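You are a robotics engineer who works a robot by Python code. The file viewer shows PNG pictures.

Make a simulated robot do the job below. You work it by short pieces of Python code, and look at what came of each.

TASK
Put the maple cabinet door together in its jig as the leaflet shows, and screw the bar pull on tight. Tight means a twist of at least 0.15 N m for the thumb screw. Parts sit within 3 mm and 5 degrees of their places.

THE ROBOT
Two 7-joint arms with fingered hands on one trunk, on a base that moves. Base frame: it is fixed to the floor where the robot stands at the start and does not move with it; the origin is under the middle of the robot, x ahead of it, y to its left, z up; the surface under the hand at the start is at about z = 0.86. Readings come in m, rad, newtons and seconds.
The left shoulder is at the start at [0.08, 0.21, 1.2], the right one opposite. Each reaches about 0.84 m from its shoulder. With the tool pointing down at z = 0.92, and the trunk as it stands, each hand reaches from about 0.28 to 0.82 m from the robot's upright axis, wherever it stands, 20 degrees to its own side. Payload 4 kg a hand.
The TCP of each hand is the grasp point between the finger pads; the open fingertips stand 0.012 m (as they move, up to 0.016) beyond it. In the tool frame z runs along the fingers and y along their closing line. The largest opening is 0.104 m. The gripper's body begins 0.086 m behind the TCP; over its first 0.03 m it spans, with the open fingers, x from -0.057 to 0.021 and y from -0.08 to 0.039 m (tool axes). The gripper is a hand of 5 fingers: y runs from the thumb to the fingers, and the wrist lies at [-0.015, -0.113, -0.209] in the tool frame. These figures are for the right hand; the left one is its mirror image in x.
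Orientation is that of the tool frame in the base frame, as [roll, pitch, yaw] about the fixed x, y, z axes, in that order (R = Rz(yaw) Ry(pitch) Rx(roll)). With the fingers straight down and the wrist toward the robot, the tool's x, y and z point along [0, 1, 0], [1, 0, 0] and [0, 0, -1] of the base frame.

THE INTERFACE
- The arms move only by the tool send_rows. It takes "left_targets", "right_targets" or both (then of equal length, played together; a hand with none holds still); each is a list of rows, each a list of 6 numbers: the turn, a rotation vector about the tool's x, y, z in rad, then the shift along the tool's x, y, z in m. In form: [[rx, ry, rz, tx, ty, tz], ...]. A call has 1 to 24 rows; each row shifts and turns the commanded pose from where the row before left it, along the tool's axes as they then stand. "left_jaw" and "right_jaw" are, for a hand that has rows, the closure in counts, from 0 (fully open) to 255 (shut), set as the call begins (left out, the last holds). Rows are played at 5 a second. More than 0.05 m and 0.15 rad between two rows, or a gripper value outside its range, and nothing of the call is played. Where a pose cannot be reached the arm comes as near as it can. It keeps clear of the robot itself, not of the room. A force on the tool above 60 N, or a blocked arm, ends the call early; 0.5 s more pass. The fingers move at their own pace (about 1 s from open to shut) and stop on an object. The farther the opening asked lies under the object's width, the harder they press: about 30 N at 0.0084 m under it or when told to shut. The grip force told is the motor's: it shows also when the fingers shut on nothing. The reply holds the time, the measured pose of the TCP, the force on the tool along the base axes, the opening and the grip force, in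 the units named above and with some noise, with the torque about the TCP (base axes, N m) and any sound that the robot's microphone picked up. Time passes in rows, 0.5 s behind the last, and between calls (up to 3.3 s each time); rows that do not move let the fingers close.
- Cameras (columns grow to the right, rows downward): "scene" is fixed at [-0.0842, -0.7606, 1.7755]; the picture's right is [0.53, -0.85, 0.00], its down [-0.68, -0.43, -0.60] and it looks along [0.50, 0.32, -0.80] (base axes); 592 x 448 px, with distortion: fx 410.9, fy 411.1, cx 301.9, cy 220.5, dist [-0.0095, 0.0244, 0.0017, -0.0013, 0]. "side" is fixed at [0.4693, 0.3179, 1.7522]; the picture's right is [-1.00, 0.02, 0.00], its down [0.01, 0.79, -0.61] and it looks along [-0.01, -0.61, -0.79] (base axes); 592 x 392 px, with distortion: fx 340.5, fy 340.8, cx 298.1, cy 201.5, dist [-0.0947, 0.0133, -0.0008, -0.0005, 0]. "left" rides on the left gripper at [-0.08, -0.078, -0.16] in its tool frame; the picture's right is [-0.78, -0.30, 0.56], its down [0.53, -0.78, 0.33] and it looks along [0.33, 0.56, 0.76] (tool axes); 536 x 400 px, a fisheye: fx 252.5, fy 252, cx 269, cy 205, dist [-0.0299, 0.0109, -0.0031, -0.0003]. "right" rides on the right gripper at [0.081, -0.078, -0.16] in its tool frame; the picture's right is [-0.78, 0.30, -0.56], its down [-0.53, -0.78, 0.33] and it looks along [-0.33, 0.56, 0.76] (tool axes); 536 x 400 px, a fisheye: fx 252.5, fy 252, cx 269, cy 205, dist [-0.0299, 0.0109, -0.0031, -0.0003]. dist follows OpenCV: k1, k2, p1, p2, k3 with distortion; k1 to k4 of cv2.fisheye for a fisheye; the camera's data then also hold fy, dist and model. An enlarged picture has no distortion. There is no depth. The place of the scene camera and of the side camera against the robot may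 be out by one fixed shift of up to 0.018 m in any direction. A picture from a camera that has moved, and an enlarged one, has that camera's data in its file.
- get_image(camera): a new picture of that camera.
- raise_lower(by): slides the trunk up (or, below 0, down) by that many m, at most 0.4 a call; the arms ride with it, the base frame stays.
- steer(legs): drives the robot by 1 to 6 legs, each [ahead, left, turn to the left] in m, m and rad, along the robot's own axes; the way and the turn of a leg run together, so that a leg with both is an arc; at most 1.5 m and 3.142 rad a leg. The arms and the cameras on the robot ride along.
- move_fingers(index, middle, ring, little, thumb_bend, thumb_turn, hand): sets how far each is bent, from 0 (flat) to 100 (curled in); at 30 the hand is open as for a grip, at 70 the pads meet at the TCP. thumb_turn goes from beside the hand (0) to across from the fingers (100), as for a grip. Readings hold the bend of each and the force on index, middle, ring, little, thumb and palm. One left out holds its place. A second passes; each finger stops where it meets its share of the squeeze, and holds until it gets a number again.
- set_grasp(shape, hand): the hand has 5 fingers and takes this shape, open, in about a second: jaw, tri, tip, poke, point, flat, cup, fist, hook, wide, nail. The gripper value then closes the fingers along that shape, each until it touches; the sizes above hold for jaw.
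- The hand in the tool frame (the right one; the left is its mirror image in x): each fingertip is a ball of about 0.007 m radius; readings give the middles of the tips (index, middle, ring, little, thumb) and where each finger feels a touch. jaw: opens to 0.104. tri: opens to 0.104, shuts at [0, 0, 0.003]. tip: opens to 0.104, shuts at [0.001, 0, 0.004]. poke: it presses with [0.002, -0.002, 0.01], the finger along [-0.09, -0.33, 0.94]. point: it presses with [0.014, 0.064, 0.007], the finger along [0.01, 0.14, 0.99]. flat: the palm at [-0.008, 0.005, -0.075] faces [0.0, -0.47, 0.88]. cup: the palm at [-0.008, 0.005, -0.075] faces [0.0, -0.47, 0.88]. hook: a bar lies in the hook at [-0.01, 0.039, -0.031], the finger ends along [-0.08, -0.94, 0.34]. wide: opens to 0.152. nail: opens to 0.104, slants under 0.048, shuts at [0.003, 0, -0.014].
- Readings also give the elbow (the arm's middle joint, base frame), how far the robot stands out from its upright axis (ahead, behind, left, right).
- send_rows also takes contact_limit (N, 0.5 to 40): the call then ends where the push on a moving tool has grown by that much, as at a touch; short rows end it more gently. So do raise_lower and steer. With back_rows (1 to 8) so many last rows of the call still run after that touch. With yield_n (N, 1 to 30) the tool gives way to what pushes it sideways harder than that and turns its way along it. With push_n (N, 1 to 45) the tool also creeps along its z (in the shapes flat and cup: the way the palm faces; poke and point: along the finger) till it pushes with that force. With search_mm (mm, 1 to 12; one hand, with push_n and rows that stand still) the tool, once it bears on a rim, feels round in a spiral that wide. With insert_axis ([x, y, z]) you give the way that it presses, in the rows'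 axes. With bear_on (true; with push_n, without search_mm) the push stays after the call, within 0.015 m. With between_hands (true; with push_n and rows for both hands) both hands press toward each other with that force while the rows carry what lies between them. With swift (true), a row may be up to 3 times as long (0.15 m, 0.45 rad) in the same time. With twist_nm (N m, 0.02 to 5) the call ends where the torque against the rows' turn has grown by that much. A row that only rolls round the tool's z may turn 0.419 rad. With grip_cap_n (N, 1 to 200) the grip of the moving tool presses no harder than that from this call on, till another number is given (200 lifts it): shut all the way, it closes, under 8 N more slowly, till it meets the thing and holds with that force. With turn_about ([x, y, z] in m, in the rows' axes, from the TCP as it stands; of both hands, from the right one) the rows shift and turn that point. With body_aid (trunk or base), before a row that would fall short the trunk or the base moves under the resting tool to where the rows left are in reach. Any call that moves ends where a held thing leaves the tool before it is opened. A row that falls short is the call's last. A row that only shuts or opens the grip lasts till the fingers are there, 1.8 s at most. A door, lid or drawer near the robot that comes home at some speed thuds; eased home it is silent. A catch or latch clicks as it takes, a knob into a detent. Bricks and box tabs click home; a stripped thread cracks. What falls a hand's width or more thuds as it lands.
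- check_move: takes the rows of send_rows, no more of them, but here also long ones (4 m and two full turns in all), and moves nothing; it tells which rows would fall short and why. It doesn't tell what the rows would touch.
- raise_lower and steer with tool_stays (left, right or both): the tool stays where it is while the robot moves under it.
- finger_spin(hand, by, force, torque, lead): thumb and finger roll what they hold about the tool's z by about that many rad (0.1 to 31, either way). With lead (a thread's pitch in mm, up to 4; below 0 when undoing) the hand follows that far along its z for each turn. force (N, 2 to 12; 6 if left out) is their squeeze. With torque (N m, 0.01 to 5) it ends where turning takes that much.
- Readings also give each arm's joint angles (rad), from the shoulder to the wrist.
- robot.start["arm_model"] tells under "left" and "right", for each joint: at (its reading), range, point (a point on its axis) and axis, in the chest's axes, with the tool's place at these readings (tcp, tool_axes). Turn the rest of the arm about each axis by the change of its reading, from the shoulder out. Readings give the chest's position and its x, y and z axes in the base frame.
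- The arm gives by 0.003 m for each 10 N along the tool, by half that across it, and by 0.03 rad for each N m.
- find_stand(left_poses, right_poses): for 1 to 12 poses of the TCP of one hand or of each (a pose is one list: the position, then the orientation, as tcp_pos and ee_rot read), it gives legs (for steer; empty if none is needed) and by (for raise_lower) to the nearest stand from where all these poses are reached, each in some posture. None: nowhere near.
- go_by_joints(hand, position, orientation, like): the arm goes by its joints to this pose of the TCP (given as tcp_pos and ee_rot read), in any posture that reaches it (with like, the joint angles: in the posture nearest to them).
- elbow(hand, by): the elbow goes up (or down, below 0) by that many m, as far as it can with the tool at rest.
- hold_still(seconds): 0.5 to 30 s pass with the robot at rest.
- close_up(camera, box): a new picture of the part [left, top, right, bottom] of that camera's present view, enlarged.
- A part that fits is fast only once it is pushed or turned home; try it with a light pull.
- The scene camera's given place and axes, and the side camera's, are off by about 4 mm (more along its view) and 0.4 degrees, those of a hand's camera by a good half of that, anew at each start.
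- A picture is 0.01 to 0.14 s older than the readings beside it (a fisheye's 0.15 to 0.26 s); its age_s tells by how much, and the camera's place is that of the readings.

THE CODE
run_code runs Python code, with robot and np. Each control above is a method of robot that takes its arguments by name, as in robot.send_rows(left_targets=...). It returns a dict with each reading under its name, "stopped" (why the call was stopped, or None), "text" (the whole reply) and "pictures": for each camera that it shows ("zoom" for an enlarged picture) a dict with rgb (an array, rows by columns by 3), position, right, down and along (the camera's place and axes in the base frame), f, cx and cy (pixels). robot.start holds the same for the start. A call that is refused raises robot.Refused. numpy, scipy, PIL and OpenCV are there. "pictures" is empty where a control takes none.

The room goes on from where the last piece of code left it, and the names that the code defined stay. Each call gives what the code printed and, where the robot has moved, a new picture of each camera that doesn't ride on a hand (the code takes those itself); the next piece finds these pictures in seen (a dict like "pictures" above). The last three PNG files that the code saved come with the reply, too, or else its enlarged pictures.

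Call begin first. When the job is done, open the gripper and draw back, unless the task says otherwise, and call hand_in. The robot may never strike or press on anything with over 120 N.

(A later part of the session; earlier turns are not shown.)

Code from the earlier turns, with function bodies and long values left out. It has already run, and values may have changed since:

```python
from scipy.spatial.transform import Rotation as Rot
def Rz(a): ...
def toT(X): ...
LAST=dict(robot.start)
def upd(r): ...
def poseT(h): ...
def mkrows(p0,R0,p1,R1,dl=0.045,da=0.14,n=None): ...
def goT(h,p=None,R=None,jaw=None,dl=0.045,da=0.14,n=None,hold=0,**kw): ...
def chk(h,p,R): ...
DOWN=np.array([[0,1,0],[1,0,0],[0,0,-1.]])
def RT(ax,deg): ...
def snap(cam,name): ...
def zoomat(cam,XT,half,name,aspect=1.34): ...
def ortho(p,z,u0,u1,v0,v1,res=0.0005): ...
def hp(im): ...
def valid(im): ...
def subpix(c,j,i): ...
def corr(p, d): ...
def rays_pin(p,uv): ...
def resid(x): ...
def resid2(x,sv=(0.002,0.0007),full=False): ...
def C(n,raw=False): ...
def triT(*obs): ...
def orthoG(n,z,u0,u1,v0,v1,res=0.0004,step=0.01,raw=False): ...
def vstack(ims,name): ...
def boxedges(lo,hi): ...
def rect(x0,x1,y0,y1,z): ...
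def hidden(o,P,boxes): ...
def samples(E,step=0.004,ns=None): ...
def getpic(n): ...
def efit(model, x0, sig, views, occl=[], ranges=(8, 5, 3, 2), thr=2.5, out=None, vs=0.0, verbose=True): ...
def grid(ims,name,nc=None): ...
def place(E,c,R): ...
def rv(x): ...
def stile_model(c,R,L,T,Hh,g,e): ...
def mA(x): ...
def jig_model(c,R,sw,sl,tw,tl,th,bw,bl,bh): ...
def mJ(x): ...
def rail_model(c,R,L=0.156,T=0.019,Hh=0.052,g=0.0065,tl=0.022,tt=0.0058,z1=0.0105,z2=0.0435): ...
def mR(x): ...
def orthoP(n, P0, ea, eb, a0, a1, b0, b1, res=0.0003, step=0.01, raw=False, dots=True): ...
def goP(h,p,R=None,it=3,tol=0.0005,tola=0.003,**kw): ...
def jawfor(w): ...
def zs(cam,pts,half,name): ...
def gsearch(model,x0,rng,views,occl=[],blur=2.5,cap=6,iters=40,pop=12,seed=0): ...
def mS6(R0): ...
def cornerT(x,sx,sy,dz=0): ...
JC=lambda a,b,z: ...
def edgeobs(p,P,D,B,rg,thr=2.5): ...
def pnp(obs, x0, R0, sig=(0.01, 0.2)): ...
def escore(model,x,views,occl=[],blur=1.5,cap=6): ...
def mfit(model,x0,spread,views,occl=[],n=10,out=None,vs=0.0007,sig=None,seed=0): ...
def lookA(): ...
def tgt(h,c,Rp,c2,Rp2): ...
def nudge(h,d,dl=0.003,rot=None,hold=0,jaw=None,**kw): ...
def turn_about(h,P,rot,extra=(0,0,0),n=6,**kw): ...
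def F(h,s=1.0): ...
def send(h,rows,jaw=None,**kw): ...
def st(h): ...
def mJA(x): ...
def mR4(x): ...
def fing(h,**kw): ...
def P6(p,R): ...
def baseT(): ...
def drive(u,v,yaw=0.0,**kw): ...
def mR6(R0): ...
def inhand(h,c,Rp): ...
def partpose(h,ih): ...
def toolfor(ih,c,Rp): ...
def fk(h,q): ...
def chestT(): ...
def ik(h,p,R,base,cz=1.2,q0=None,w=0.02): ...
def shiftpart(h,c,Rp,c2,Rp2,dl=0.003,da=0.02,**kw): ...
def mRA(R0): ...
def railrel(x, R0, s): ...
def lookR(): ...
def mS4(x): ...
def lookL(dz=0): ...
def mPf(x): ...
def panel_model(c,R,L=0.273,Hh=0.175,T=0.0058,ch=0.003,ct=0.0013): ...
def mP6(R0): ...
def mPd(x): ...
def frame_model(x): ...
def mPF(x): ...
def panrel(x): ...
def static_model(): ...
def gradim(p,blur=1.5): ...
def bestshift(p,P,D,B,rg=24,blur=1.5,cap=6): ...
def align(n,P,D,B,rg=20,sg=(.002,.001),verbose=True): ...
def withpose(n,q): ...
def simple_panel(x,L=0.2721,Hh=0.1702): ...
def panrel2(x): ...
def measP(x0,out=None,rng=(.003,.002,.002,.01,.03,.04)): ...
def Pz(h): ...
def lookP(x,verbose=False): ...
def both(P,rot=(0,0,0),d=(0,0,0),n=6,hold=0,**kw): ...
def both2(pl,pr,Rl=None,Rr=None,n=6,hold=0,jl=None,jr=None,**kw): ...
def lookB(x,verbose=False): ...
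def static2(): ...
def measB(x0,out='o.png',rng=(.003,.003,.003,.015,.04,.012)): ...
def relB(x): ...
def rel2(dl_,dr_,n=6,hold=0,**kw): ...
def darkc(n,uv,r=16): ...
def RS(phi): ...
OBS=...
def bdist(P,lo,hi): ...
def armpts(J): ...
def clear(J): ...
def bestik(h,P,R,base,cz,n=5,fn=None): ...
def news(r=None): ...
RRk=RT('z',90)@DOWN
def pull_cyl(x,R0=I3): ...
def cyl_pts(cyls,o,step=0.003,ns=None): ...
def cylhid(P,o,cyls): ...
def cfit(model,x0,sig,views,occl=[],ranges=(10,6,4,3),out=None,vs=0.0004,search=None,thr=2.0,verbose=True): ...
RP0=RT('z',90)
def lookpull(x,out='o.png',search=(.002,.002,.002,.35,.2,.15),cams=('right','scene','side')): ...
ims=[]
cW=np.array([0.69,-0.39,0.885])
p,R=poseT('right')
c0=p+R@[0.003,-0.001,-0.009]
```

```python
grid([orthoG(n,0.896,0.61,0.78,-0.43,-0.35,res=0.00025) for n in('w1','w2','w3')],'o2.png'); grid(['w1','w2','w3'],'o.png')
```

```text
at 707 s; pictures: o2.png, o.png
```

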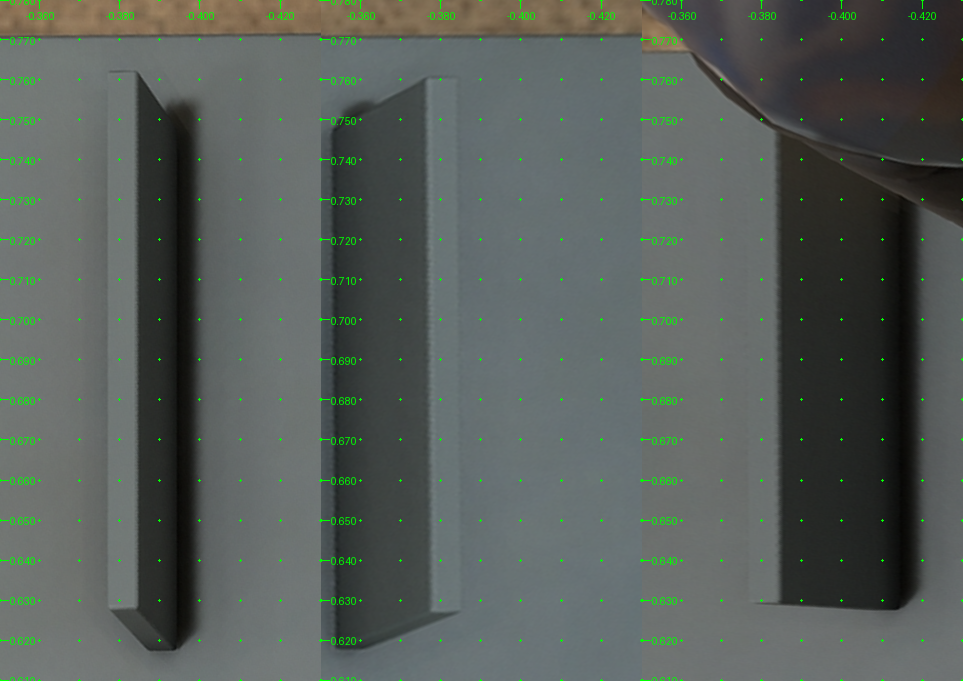

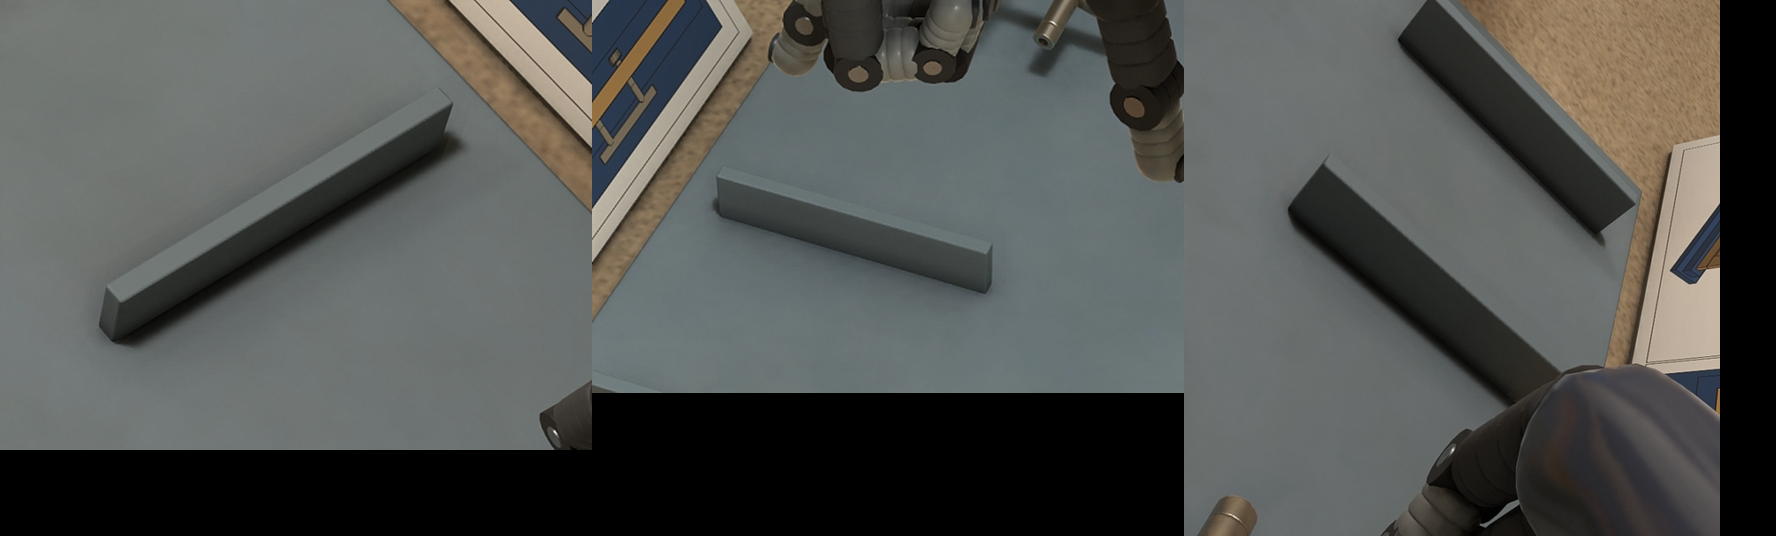

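```python
send('right',[[0.]*6]*2,255,grip_cap_n=8)
RW=RT('x',-10)@RRk; offb=np.array([0.003,-0.0002,-0.007])
def barto(c,R=None,**kw):
    R=poseT('right')[1] if R is None else R
    return goT('right',np.array(c)-R@offb,R,**kw)
barto([0.6945,-0.43,0.921],RW,dl=0.008); st('right')
barto([0.6945,-0.427,0.892],RW,dl=0.002,contact_limit=2.5); st('right')
p,R=poseT('right'); c0=p+R@offb; print(c0)
xp=lookpull(np.r_[c0,-0.42,0,0.0],search=(.002,.002,.002,.3,.15,.2))
```

```text
R [ 0.6975 -0.4301  0.9162] y [-0.01   0.985 -0.172] z [ 0.003 -0.172 -0.985] F [ 0.5 -0.9 -0.9] M [-0.04  0.01 -0.01] op 0.0038 g 8.0 [7.7, 0.0, 0.0, 0.0, 7.6, 0.0] 
R [ 0.6961 -0.4274  0.8836] y [ 0.01   0.985 -0.172] z [-0.008 -0.172 -0.985] F [0.  0.  0.1] M [-0.01  0.03  0.03] op 0.0039 g 8.1 [8.0, 0.0, 0.1, 0.1, 9.4, 0.1] 
[ 0.6932 -0.4264  0.8905]
n 295 med 0.82 x [ 0.6929 -0.4265  0.8891 -0.2113 -0.0783 -0.0051]
at 715 s; pictures: scene, side, p_scene.png, p_side.png, o.png
```

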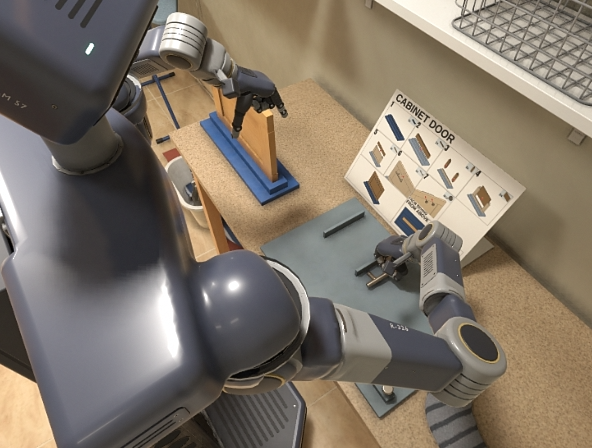

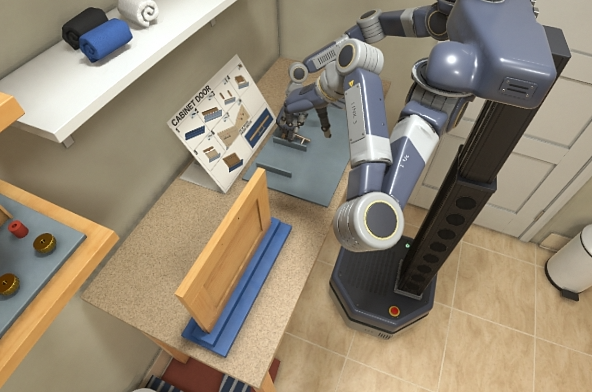

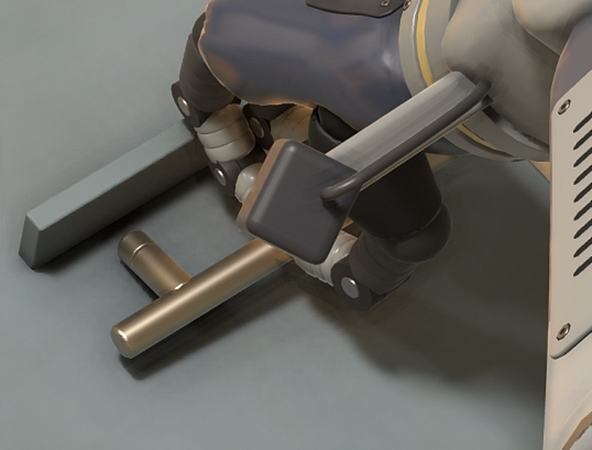

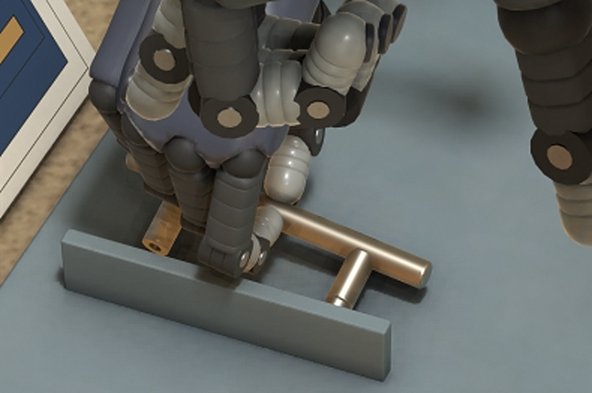

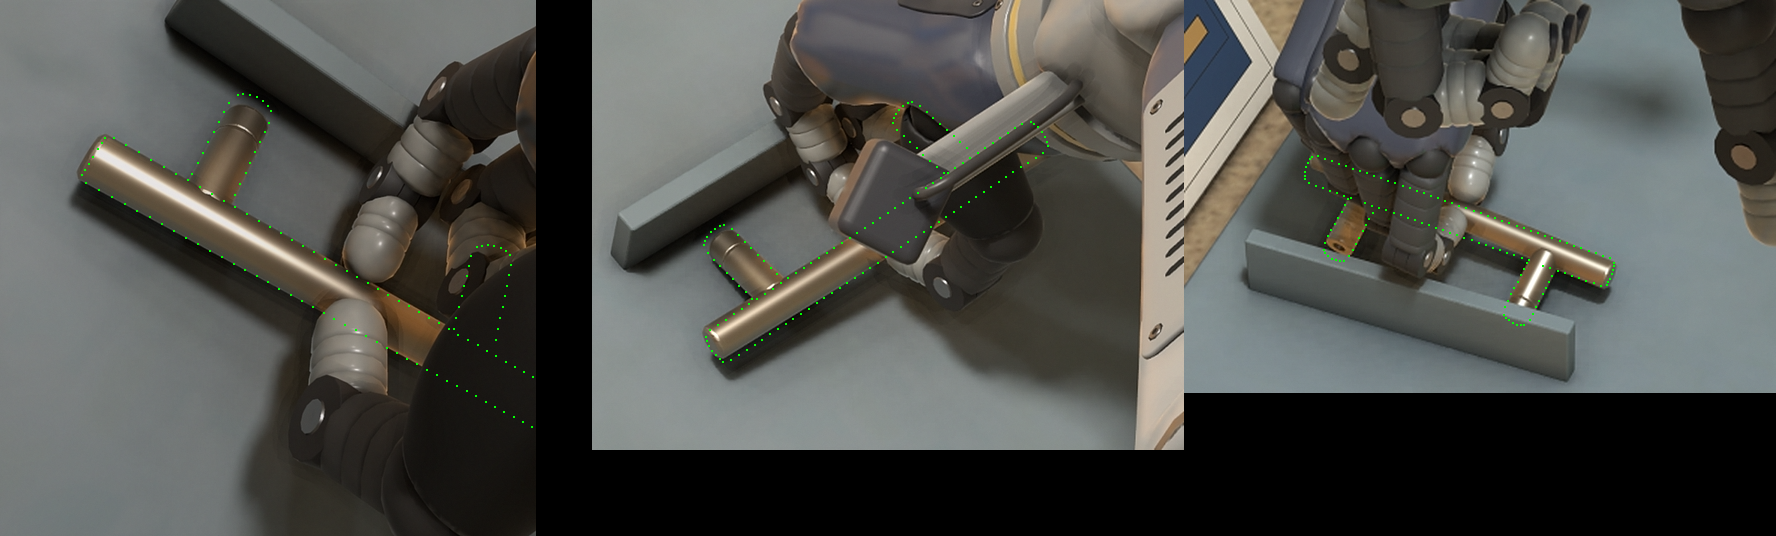

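```python
print(triT(('p_right',(378,176)),('p_scene',(222,173)),('p_side',(244,262))),triT(('p_right',(440,88)),('p_scene',(183,106))),triT(('p_right',(313,416)),('p_scene',(349,287))),c0)
```

```text
(array([ 0.6907, -0.3969,  0.8911]), array([2.1, 0.3, 2.2])) (array([ 0.6839, -0.3806,  0.9141]), array([0.3, 0.3])) (array([ 0.6863, -0.457 ,  0.914 ]), array([0.3, 0.3])) [ 0.6932 -0.4264  0.8905]
at 715 s; pictures: none, as the robot has not moved
```

```python
barto([0.6935,-0.45,0.894],RRk,dl=0.004)
fing('right',little=100)
ims=[]
for k in range(4):
    F('right',2.5); print(np.round(np.array(LAST['right_fingertips'])[[0,4]]*1000,1).tolist(),LAST['right_finger forces'],LAST['right_ft_force'])
    p,R=poseT('right'); zoomat('right',p+R@offb+[-0.02,0,0],75,'q%d'%k,1.0); ims.append('q%d'%k)
grid(ims,'o.png')
```

```text
[75.0, 100.0, 100.0, 100.0, 50.0, 100.0] [[0.0039, 0.0081, -0.0132], [-0.0091, -0.0042, -0.0588], [-0.0248, -0.004, -0.0658], [-0.036, -0.0079, -0.0686], [0.0033, -0.0118, -0.0138]] [7.0, 0.0, 0.1, 0.0, 7.7, 0.0] 0.0057 7.4
[[3.9, 8.1, -13.2], [3.3, -11.8, -13.8]] [7.0, 0.0, 0.0, 0.1, 7.5, 0.0] [-0.2, -0.3, -1.3]
[[3.9, 8.1, -13.2], [3.3, -11.8, -13.8]] [7.0, 0.0, 0.1, 0.0, 7.6, 0.0] [0.1, 0.0, -0.9]
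[[3.9, 8.1, -13.2], [3.3, -11.8, -13.8]] [7.1, 0.0, 0.0, 0.1, 7.6, 0.1] [-0.2, 0.2, -0.3]
[[3.9, 8.1, -13.2], [3.3, -11.8, -13.8]] [7.0, 0.0, 0.0, 0.0, 7.5, 0.0] [0.4, 0.0, -0.5]
at 727 s; pictures: scene, side, q2.png, q3.png, o.png
```

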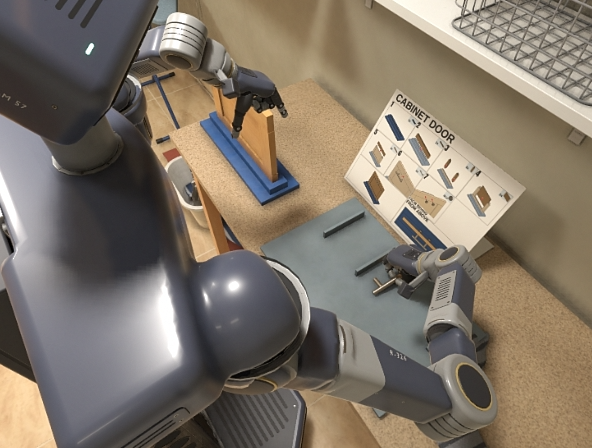

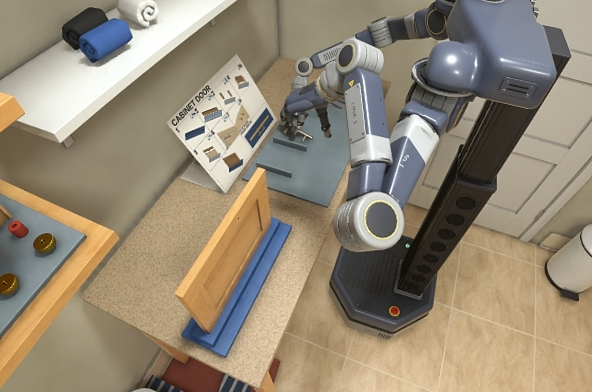

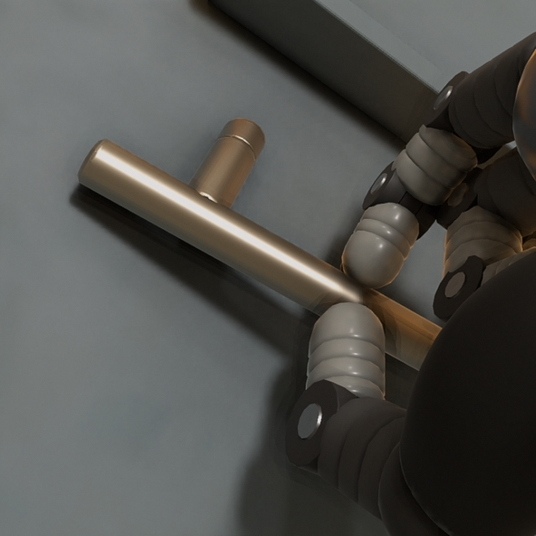

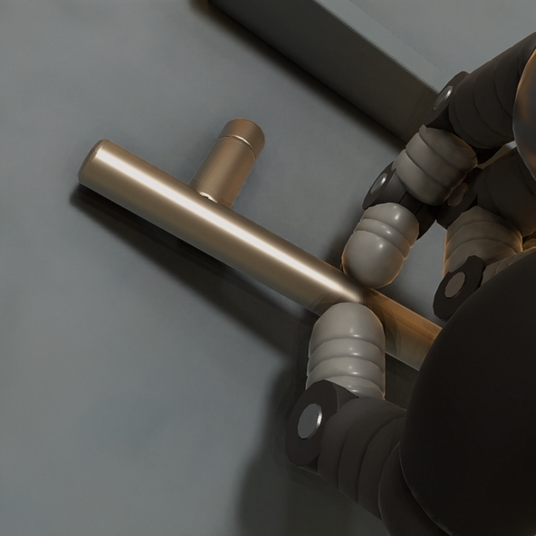

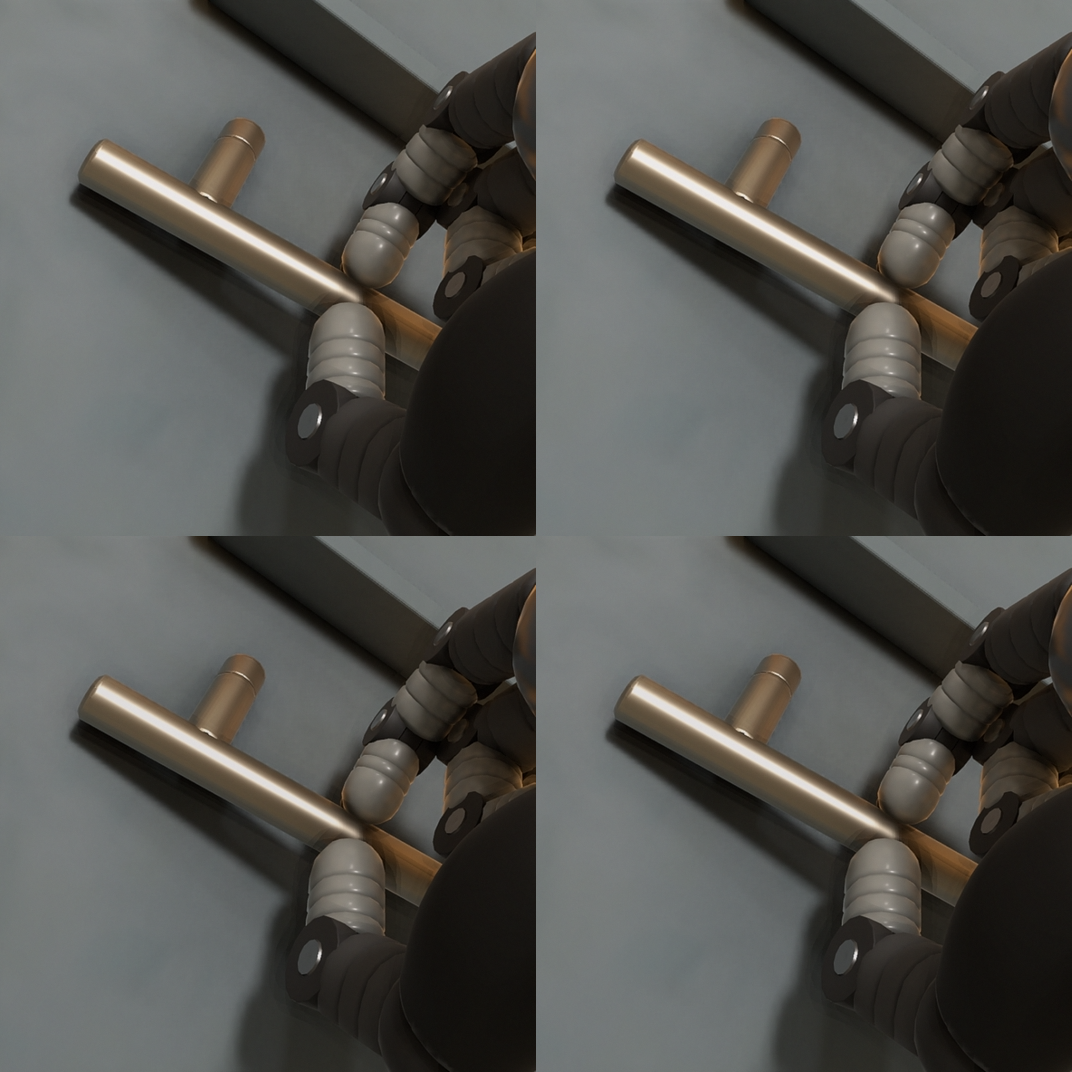

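```python
nudge('right',[0,0,0.02],dl=0.004); ims=['q3']
for k in range(3):
    F('right',3); print(np.round(np.array(LAST['right_fingertips'])[[0,4]]*1000,1).tolist(),LAST['right_finger forces'],LAST['right_ft_force'])
    p,R=poseT('right'); zoomat('right',p+R@offb+[-0.02,0,0],75,'q%d'%k,1.0); ims.append('q%d'%k)
xp=lookpull(np.r_[p+R@offb,-0.3,-0.1,0.0],search=(.002,.002,.002,.3,.15,.2),out='o2.png')
grid(ims,'o.png')
```

```text
[[3.9, 8.1, -13.2], [3.3, -11.8, -13.8]] [7.1, 0.0, 0.1, 0.1, 7.5, 0.1] [0.5, 0.3, -1.2]
[[3.9, 8.1, -13.2], [3.3, -11.8, -13.8]] [7.0, 0.0, 0.1, 0.1, 7.6, 0.1] [-0.7, 0.6, -1.5]
[[3.9, 8.1, -13.2], [3.3, -11.8, -13.8]] [6.9, 0.0, 0.2, 0.0, 7.6, 0.0] [-0.7, 0.4, -1.3]
n 287 med 0.4 x [ 0.6933 -0.4504  0.913  -0.2748 -0.1997 -0.0893]
at 738 s; pictures: scene, side, p_side.png, o2.png, o.png
```

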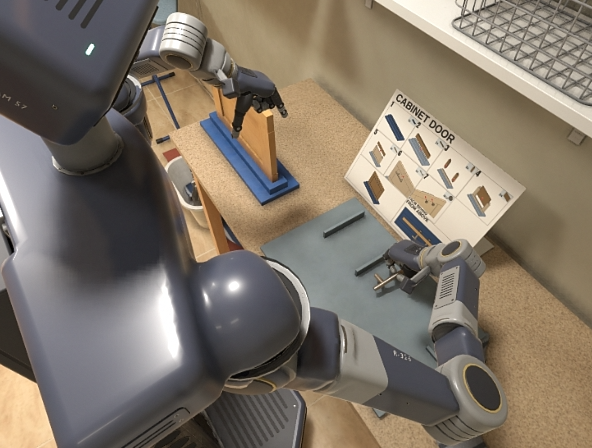

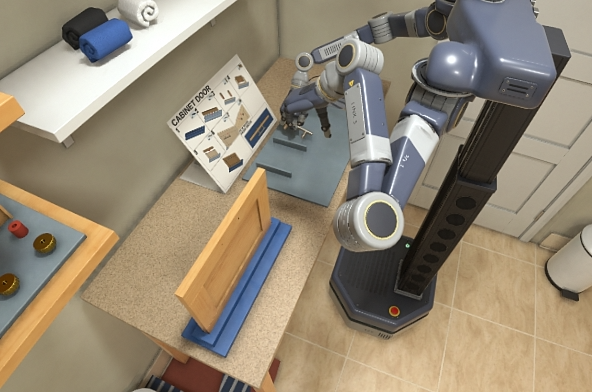

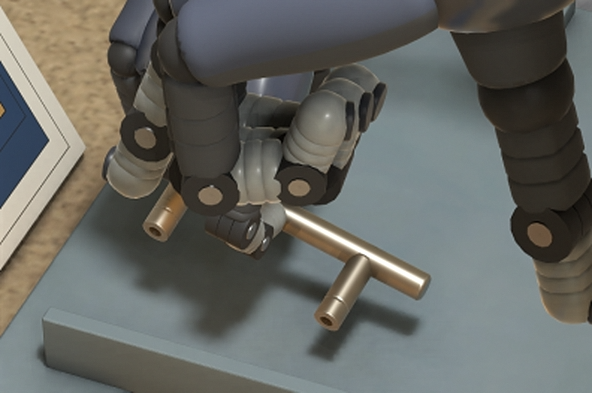

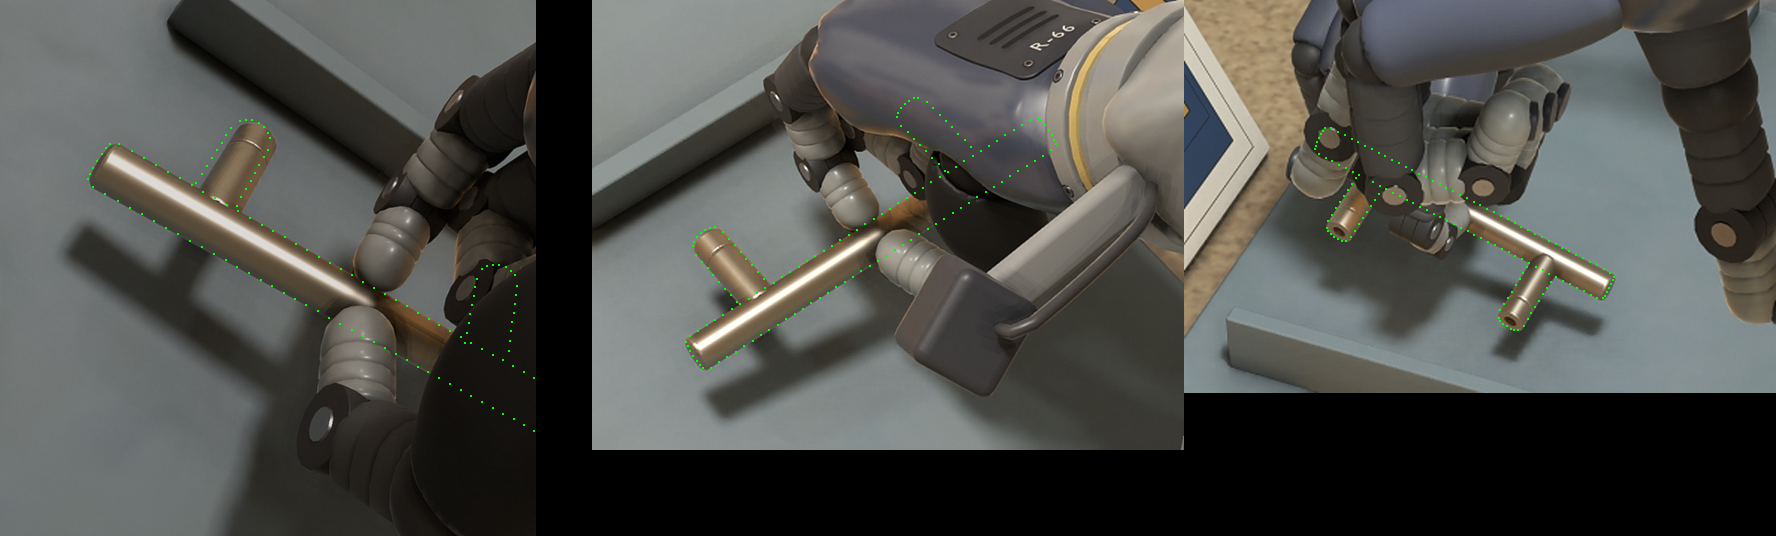

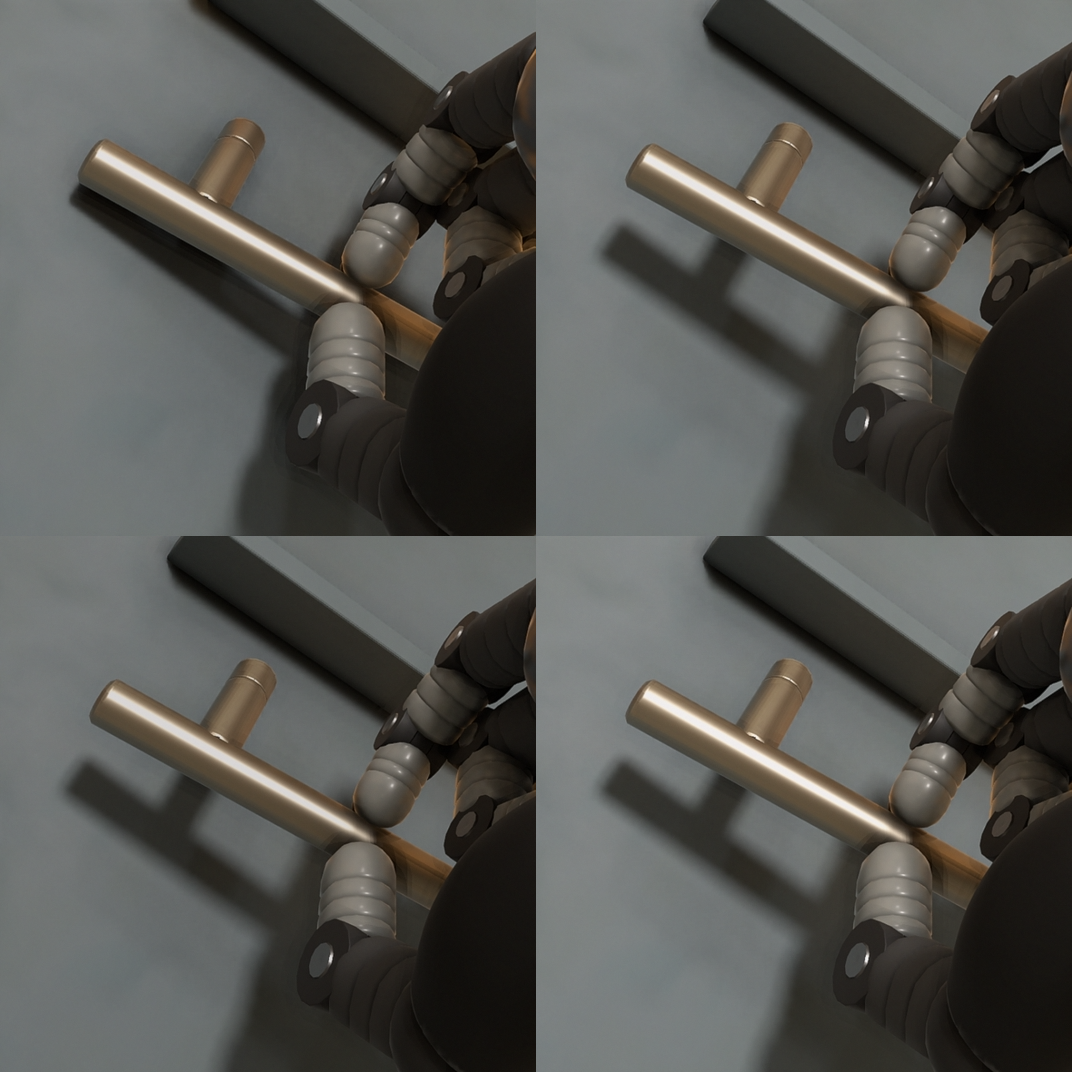

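```python
barto([0.69,-0.455,0.892],Rz(0.05)@RRk,dl=0.004)
nudge('right',[0,0,-0.022],dl=0.0015,contact_limit=3.5); st('right')
send('right',[[0.]*6]*5,195); st('right')
nudge('right',[0,0,0.04],dl=0.008)
goT('right',[0.62,-0.60,1.05],RT('z',45)@DOWN,dl=0.03,da=0.1); goT('right',[0.52,-0.66,1.10],DOWN,dl=0.03,da=0.1); print(toT(LAST['right_elbow']))
RLk=RT('z',-90)@DOWN
for b in[baseT(),(0.19,-0.36,-0.2)]:
    q,e,m,J=ik('left',[0.69,-0.455,0.865],RLk,b,LAST['chest position'][2]); print(q.round(2),e,m,J[3],J[5],clear(J))
cP=np.array([0.69,-0.445,0.877]); zoomat('scene',cP,32,'p2',1.0); zoomat('side',cP,22,'p3',1.0)
grid([orthoG(n,0.877,0.61,0.78,-0.49,-0.40,res=0.00025) for n in('p2','p3')],'o2.png')
```

```text
>> stopped in row 14 (right hand): the force on the tool changed by as much as was asked; the commanded pose now lies on the row's line, as far along as the tool got
R [ 0.6948 -0.4536  0.8671] y [-0.053  0.999 -0.001] z [ 0.001 -0.001 -1.   ] F [0.  0.7 0.3] M [0.01 0.02 0.  ] op 0.0059 g 7.7 [7.1, 0.0, 0.0, 0.0, 7.6, 0.0] STOP
R [ 0.6949 -0.4537  0.8673] y [-0.053  0.999 -0.001] z [ 0.002 -0.    -1.   ] F [-0.1 -1.2  0.5] M [-0.   -0.01 -0.03] op 0.0247 g 0.1 [0.0, 0.0, 0.1, 0.1, 0.0, 0.1] 
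[ 0.2636 -0.5976  1.0574]
[-0.22  0.85 -0.87  0.57  1.28 -0.97 -1.25] 0.0001578755749575432 0.5388365009327916 [ 0.473  -0.1646  1.1465] [ 0.705  -0.3415  1.0742] (np.float64(0.04495528819854892), 'leaf')
[ 0.3   0.72 -1.13  0.94  1.22 -0.96 -1.06] 0.00021704156824107267 0.9073944071290536 [ 0.4963 -0.1308  1.1233] [ 0.705  -0.3415  1.0742] (np.float64(0.044951745308846644), 'leaf')
at 752 s; pictures: scene, side, p2.png, p3.png, o2.png
```

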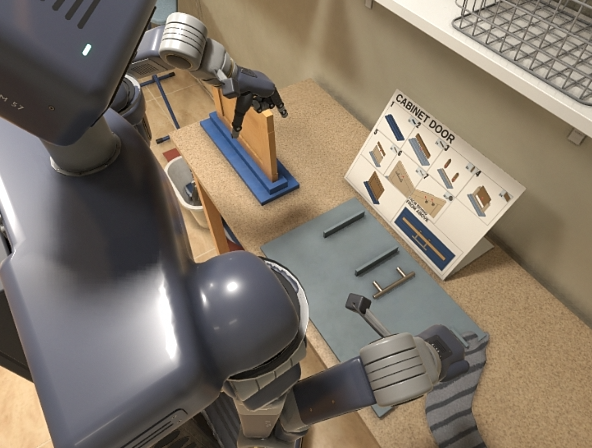

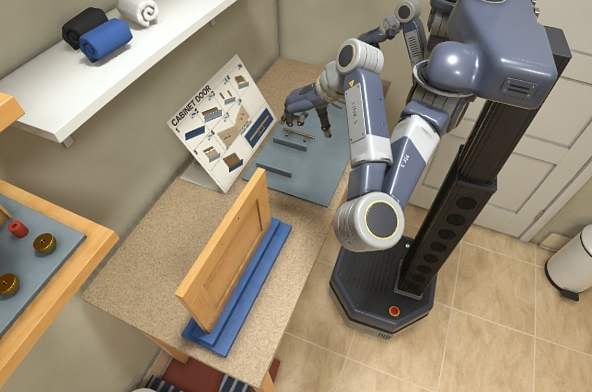

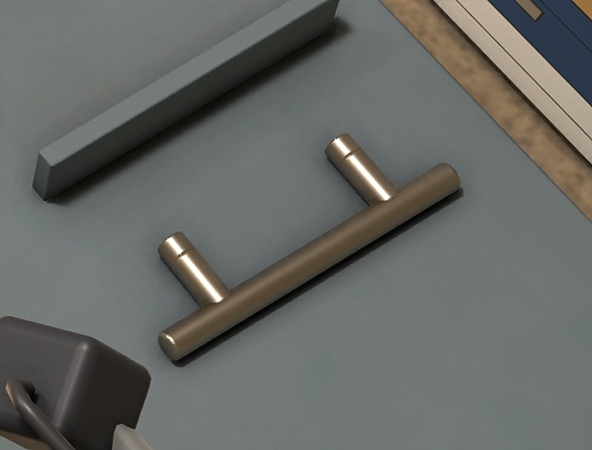

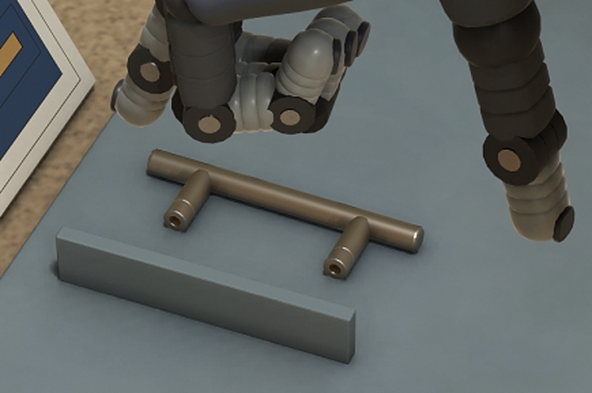

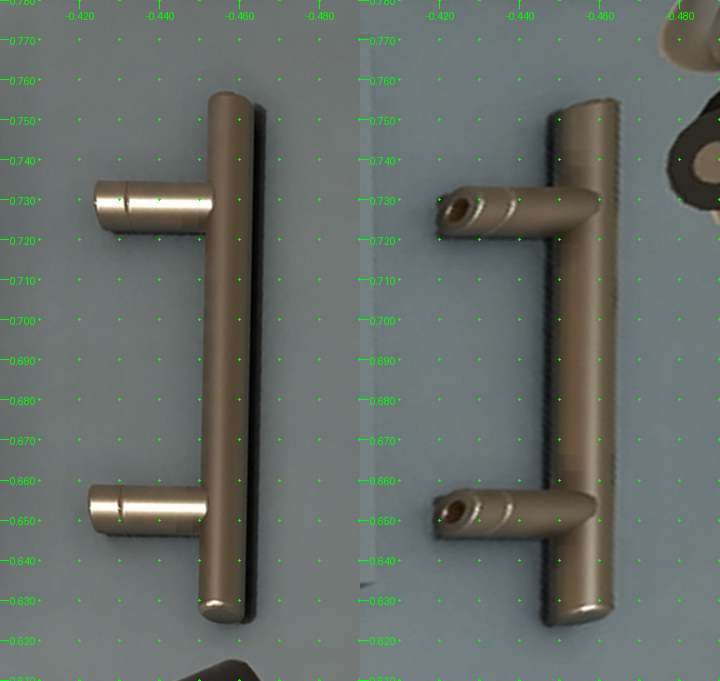

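```python
def stepgo(h,p,R,nseg=4,dl=0.03,da=0.1,minc=0.03,jaw=None,**kw):
    p0,R0=poseT(h); w=Rot.from_matrix(R@R0.T).as_rotvec()
    for k in range(1,nseg+1):
        r=goT(h,p0+(np.array(p)-p0)*k/nseg,rv(w*k/nseg)@R0,dl=dl,da=da,jaw=jaw,**kw)
        J=joints(h); c=clear(J); print(h[0],'tcp',poseT(h)[0].round(3),'elbow',J[3].round(3),'wrist',J[5].round(3),'clear %.3f %s'%c)
        if r['stopped'] or c[0]<minc: print('halt'); return False
    return True
def joints(h):
    b=baseT(); J=fk(h,np.array(LAST[h+'_joint angles']))[2]; return np.r_[b[:2],LAST['chest position'][2]]+J@Rz(b[2]).T
OBS['door']=([0.596,-0.023,0.86],[0.615,0.336,1.1414])
RLk=Rz(-0.018)@RT('z',-90)@DOWN
ok=stepgo('left',[0.66,-0.43,1.12],RLk,4,jaw=200,grip_cap_n=6)
if ok: ok=stepgo('left',[0.692,-0.4565,0.92],RLk,3)
st('left'); print(LAST['left_fingertips'],LAST['left_opening'])
zoomat('left',cP,90,'p1',1.0); zoomat('scene',cP,32,'p2',1.0); grid(['p1','p2'],'o.png')
grid([orthoG(n,0.877,0.61,0.78,-0.49,-0.40,res=0.00025) for n in('p1','p2')],'o2.png')
```

```text
l tcp [ 0.565 -0.196  1.195] elbow [0.375 0.122 1.282] wrist [ 0.463 -0.138  1.405] clear 0.192 door
l tcp [ 0.596 -0.276  1.166] elbow [0.433 0.084 1.268] wrist [ 0.522 -0.182  1.377] clear 0.136 door
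l tcp [ 0.627 -0.352  1.147] elbow [0.488 0.027 1.267] wrist [ 0.597 -0.238  1.358] clear 0.096 door
l tcp [ 0.661 -0.429  1.119] elbow [ 0.531 -0.058  1.268] wrist [ 0.677 -0.313  1.332] clear 0.066 shelf
l tcp [ 0.67  -0.439  1.054] elbow [ 0.523 -0.073  1.234] wrist [ 0.686 -0.323  1.265] clear 0.058 door
l tcp [ 0.682 -0.447  0.984] elbow [ 0.516 -0.093  1.21 ] wrist [ 0.696 -0.333  1.198] clear 0.056 door
l tcp [ 0.693 -0.458  0.921] elbow [ 0.508 -0.124  1.19 ] wrist [ 0.708 -0.341  1.133] clear 0.056 leaf
L [ 0.6931 -0.4582  0.9208] y [-0.016 -1.     0.001] z [-0.    -0.001 -1.   ] F [-0.4  0.5 -0.2] M [0.02 0.01 0.02] op 0.0231 g 0.0 [0.0, 0.0, 0.1, 0.0, 0.0, 0.1] 
[[-0.0024, 0.0185, -0.0145], [0.0094, -0.0039, -0.0472], [0.0247, -0.0064, -0.0563], [0.0377, -0.0076, -0.0624], [-0.0024, -0.0189, -0.0155]] 0.0231
at 762 s; pictures: scene, side, p2.png, o.png, o2.png
```

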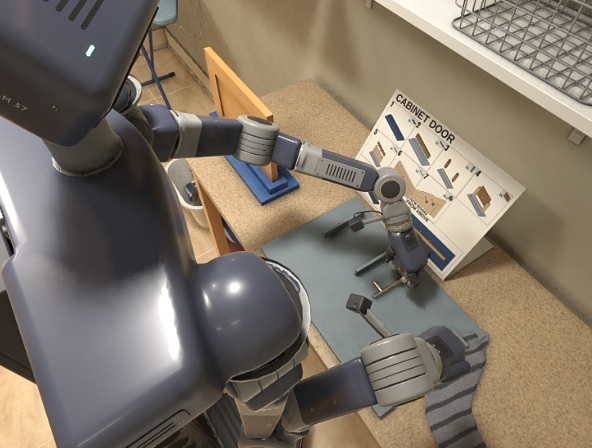

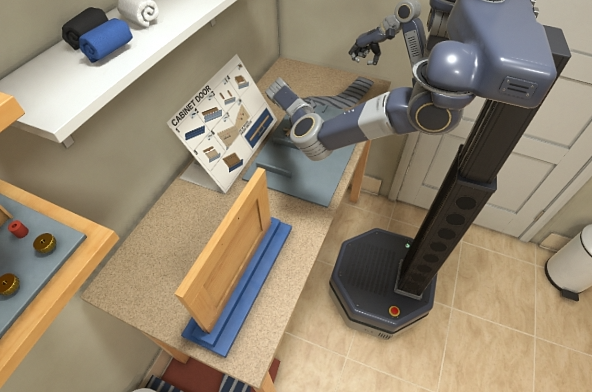

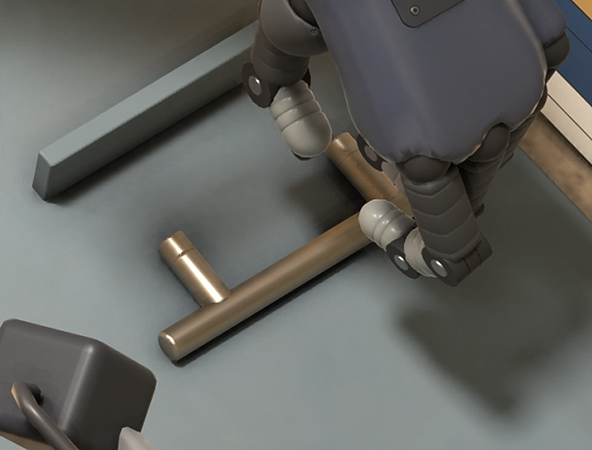

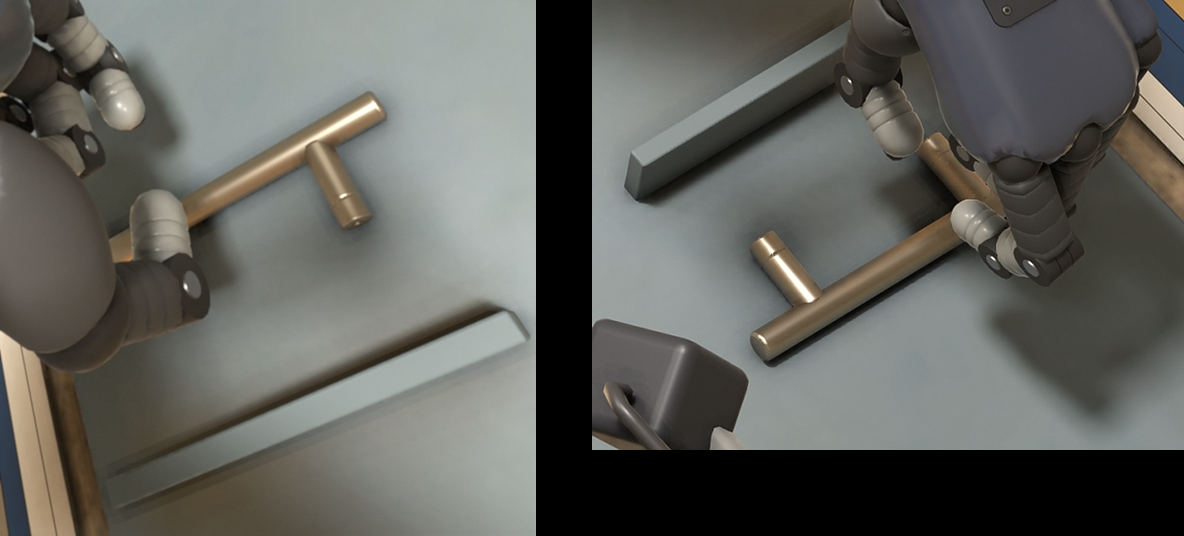

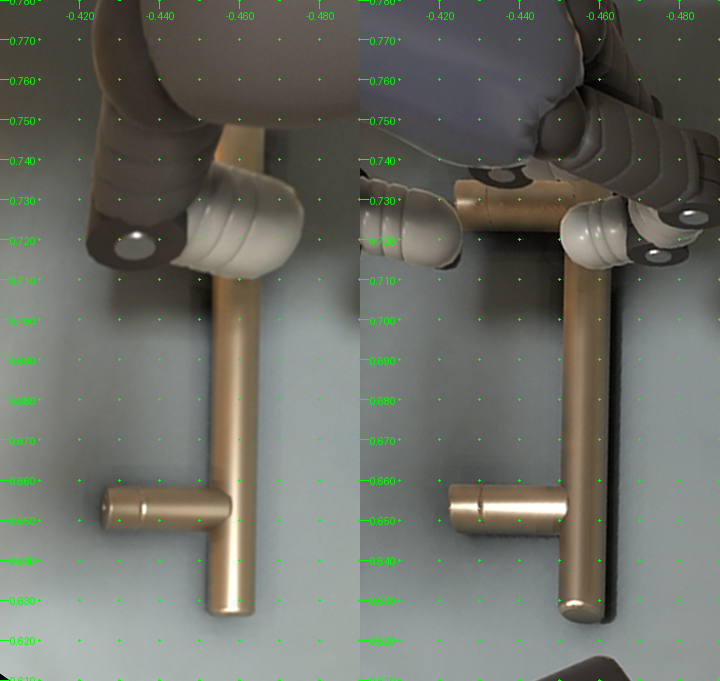

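```python
goT('left',[0.692,-0.4583,0.895],RLk,dl=0.01); goT('left',[0.692,-0.4583,0.876],RLk,dl=0.005,contact_limit=3); st('left')
nudge('left',[0,0,-0.018],dl=0.0015,contact_limit=2); st('left'); print(LAST['left_fingertips'],LAST.get('left_touch'))
send('left',[[0.]*6]*8,255,grip_cap_n=7,push_n=3); st('left'); print(LAST['left_fingertips'],LAST.get('left_touch'))
nudge('left',[0,0,0.028],dl=0.004,hold=3); st('left'); print(LAST['left_fingertips'],LAST.get('left_touch'))
offL=np.array([-0.003,0,-0.007]); p,R=poseT('left')
xp=lookpull(np.r_[p+R@offL,-0.15,0,0.0],search=(.003,.003,.002,.3,.25,.2),cams=('left','scene'))
```

```text
L [ 0.6915 -0.4589  0.8777] y [-0.017 -1.     0.003] z [ 0.005 -0.003 -1.   ] F [-0.9  0.5  0. ] M [-0.01  0.02 -0.01] op 0.0231 g 0.1 [0.1, 0.0, 0.1, 0.1, 0.1, 0.1] 
  >> stopped in row 11 (left hand): the force on the tool changed by as much as was asked; the commanded pose now lies on the row's line, as far along as the tool got
L [ 0.6922 -0.4597  0.8651] y [-0.017 -1.     0.003] z [ 0.005 -0.003 -1.   ] F [-0.2  0.   0.7] M [-0.04  0.   -0.02] op 0.022 g 0.1 [1.4, 0.0, 0.0, 0.0, 0.1, 0.1] STOP
[[-0.0025, 0.0181, -0.0134], [0.0094, -0.0039, -0.0472], [0.0247, -0.0064, -0.0563], [0.0377, -0.0076, -0.0624], [-0.0024, -0.0189, -0.0155]] [[-0.0053, 0.0131, -0.0065], None, None, None, None]
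L [ 0.6924 -0.4581  0.8643] y [-0.017 -1.     0.003] z [ 0.005 -0.003 -1.   ] F [-1.   1.1  3. ] M [-0.01  0.   -0.01] op 0.0068 g 6.9 [8.7, 0.0, 0.0, 0.0, 6.8, 0.1] 
[[-0.0042, 0.0084, -0.0139], [0.0089, -0.0015, -0.0588], [0.0249, -0.0053, -0.0646], [0.0367, -0.0059, -0.0708], [-0.0013, -0.013, -0.0161]] [[-0.0037, 0.005, -0.0119], None, None, None, [-0.0018, -0.0062, -0.0129]]
L [ 0.6922 -0.4597  0.8902] y [-0.017 -1.     0.003] z [ 0.005 -0.003 -1.   ] F [-0.1  0.5 -0.8] M [-0.02 -0.03  0.  ] op 0.0054 g 7.1 [6.0, 0.0, 0.0, 0.1, 5.4, 0.0] 
[[-0.0042, 0.0084, -0.0139], [0.0089, -0.0015, -0.0588], [0.0257, -0.004, -0.0647], [0.0367, -0.0059, -0.0708], [-0.001, -0.0135, -0.0151]] [[-0.0016, 0.0036, -0.0115], None, None, None, [-0.002, -0.0067, -0.0131]]
n 182 med 0.71 x [ 0.6879 -0.4621  0.8964 -0.1642  0.1561 -0.1137]
at 772 s; pictures: scene, side, p_left.png, p_scene.png, o.png
```

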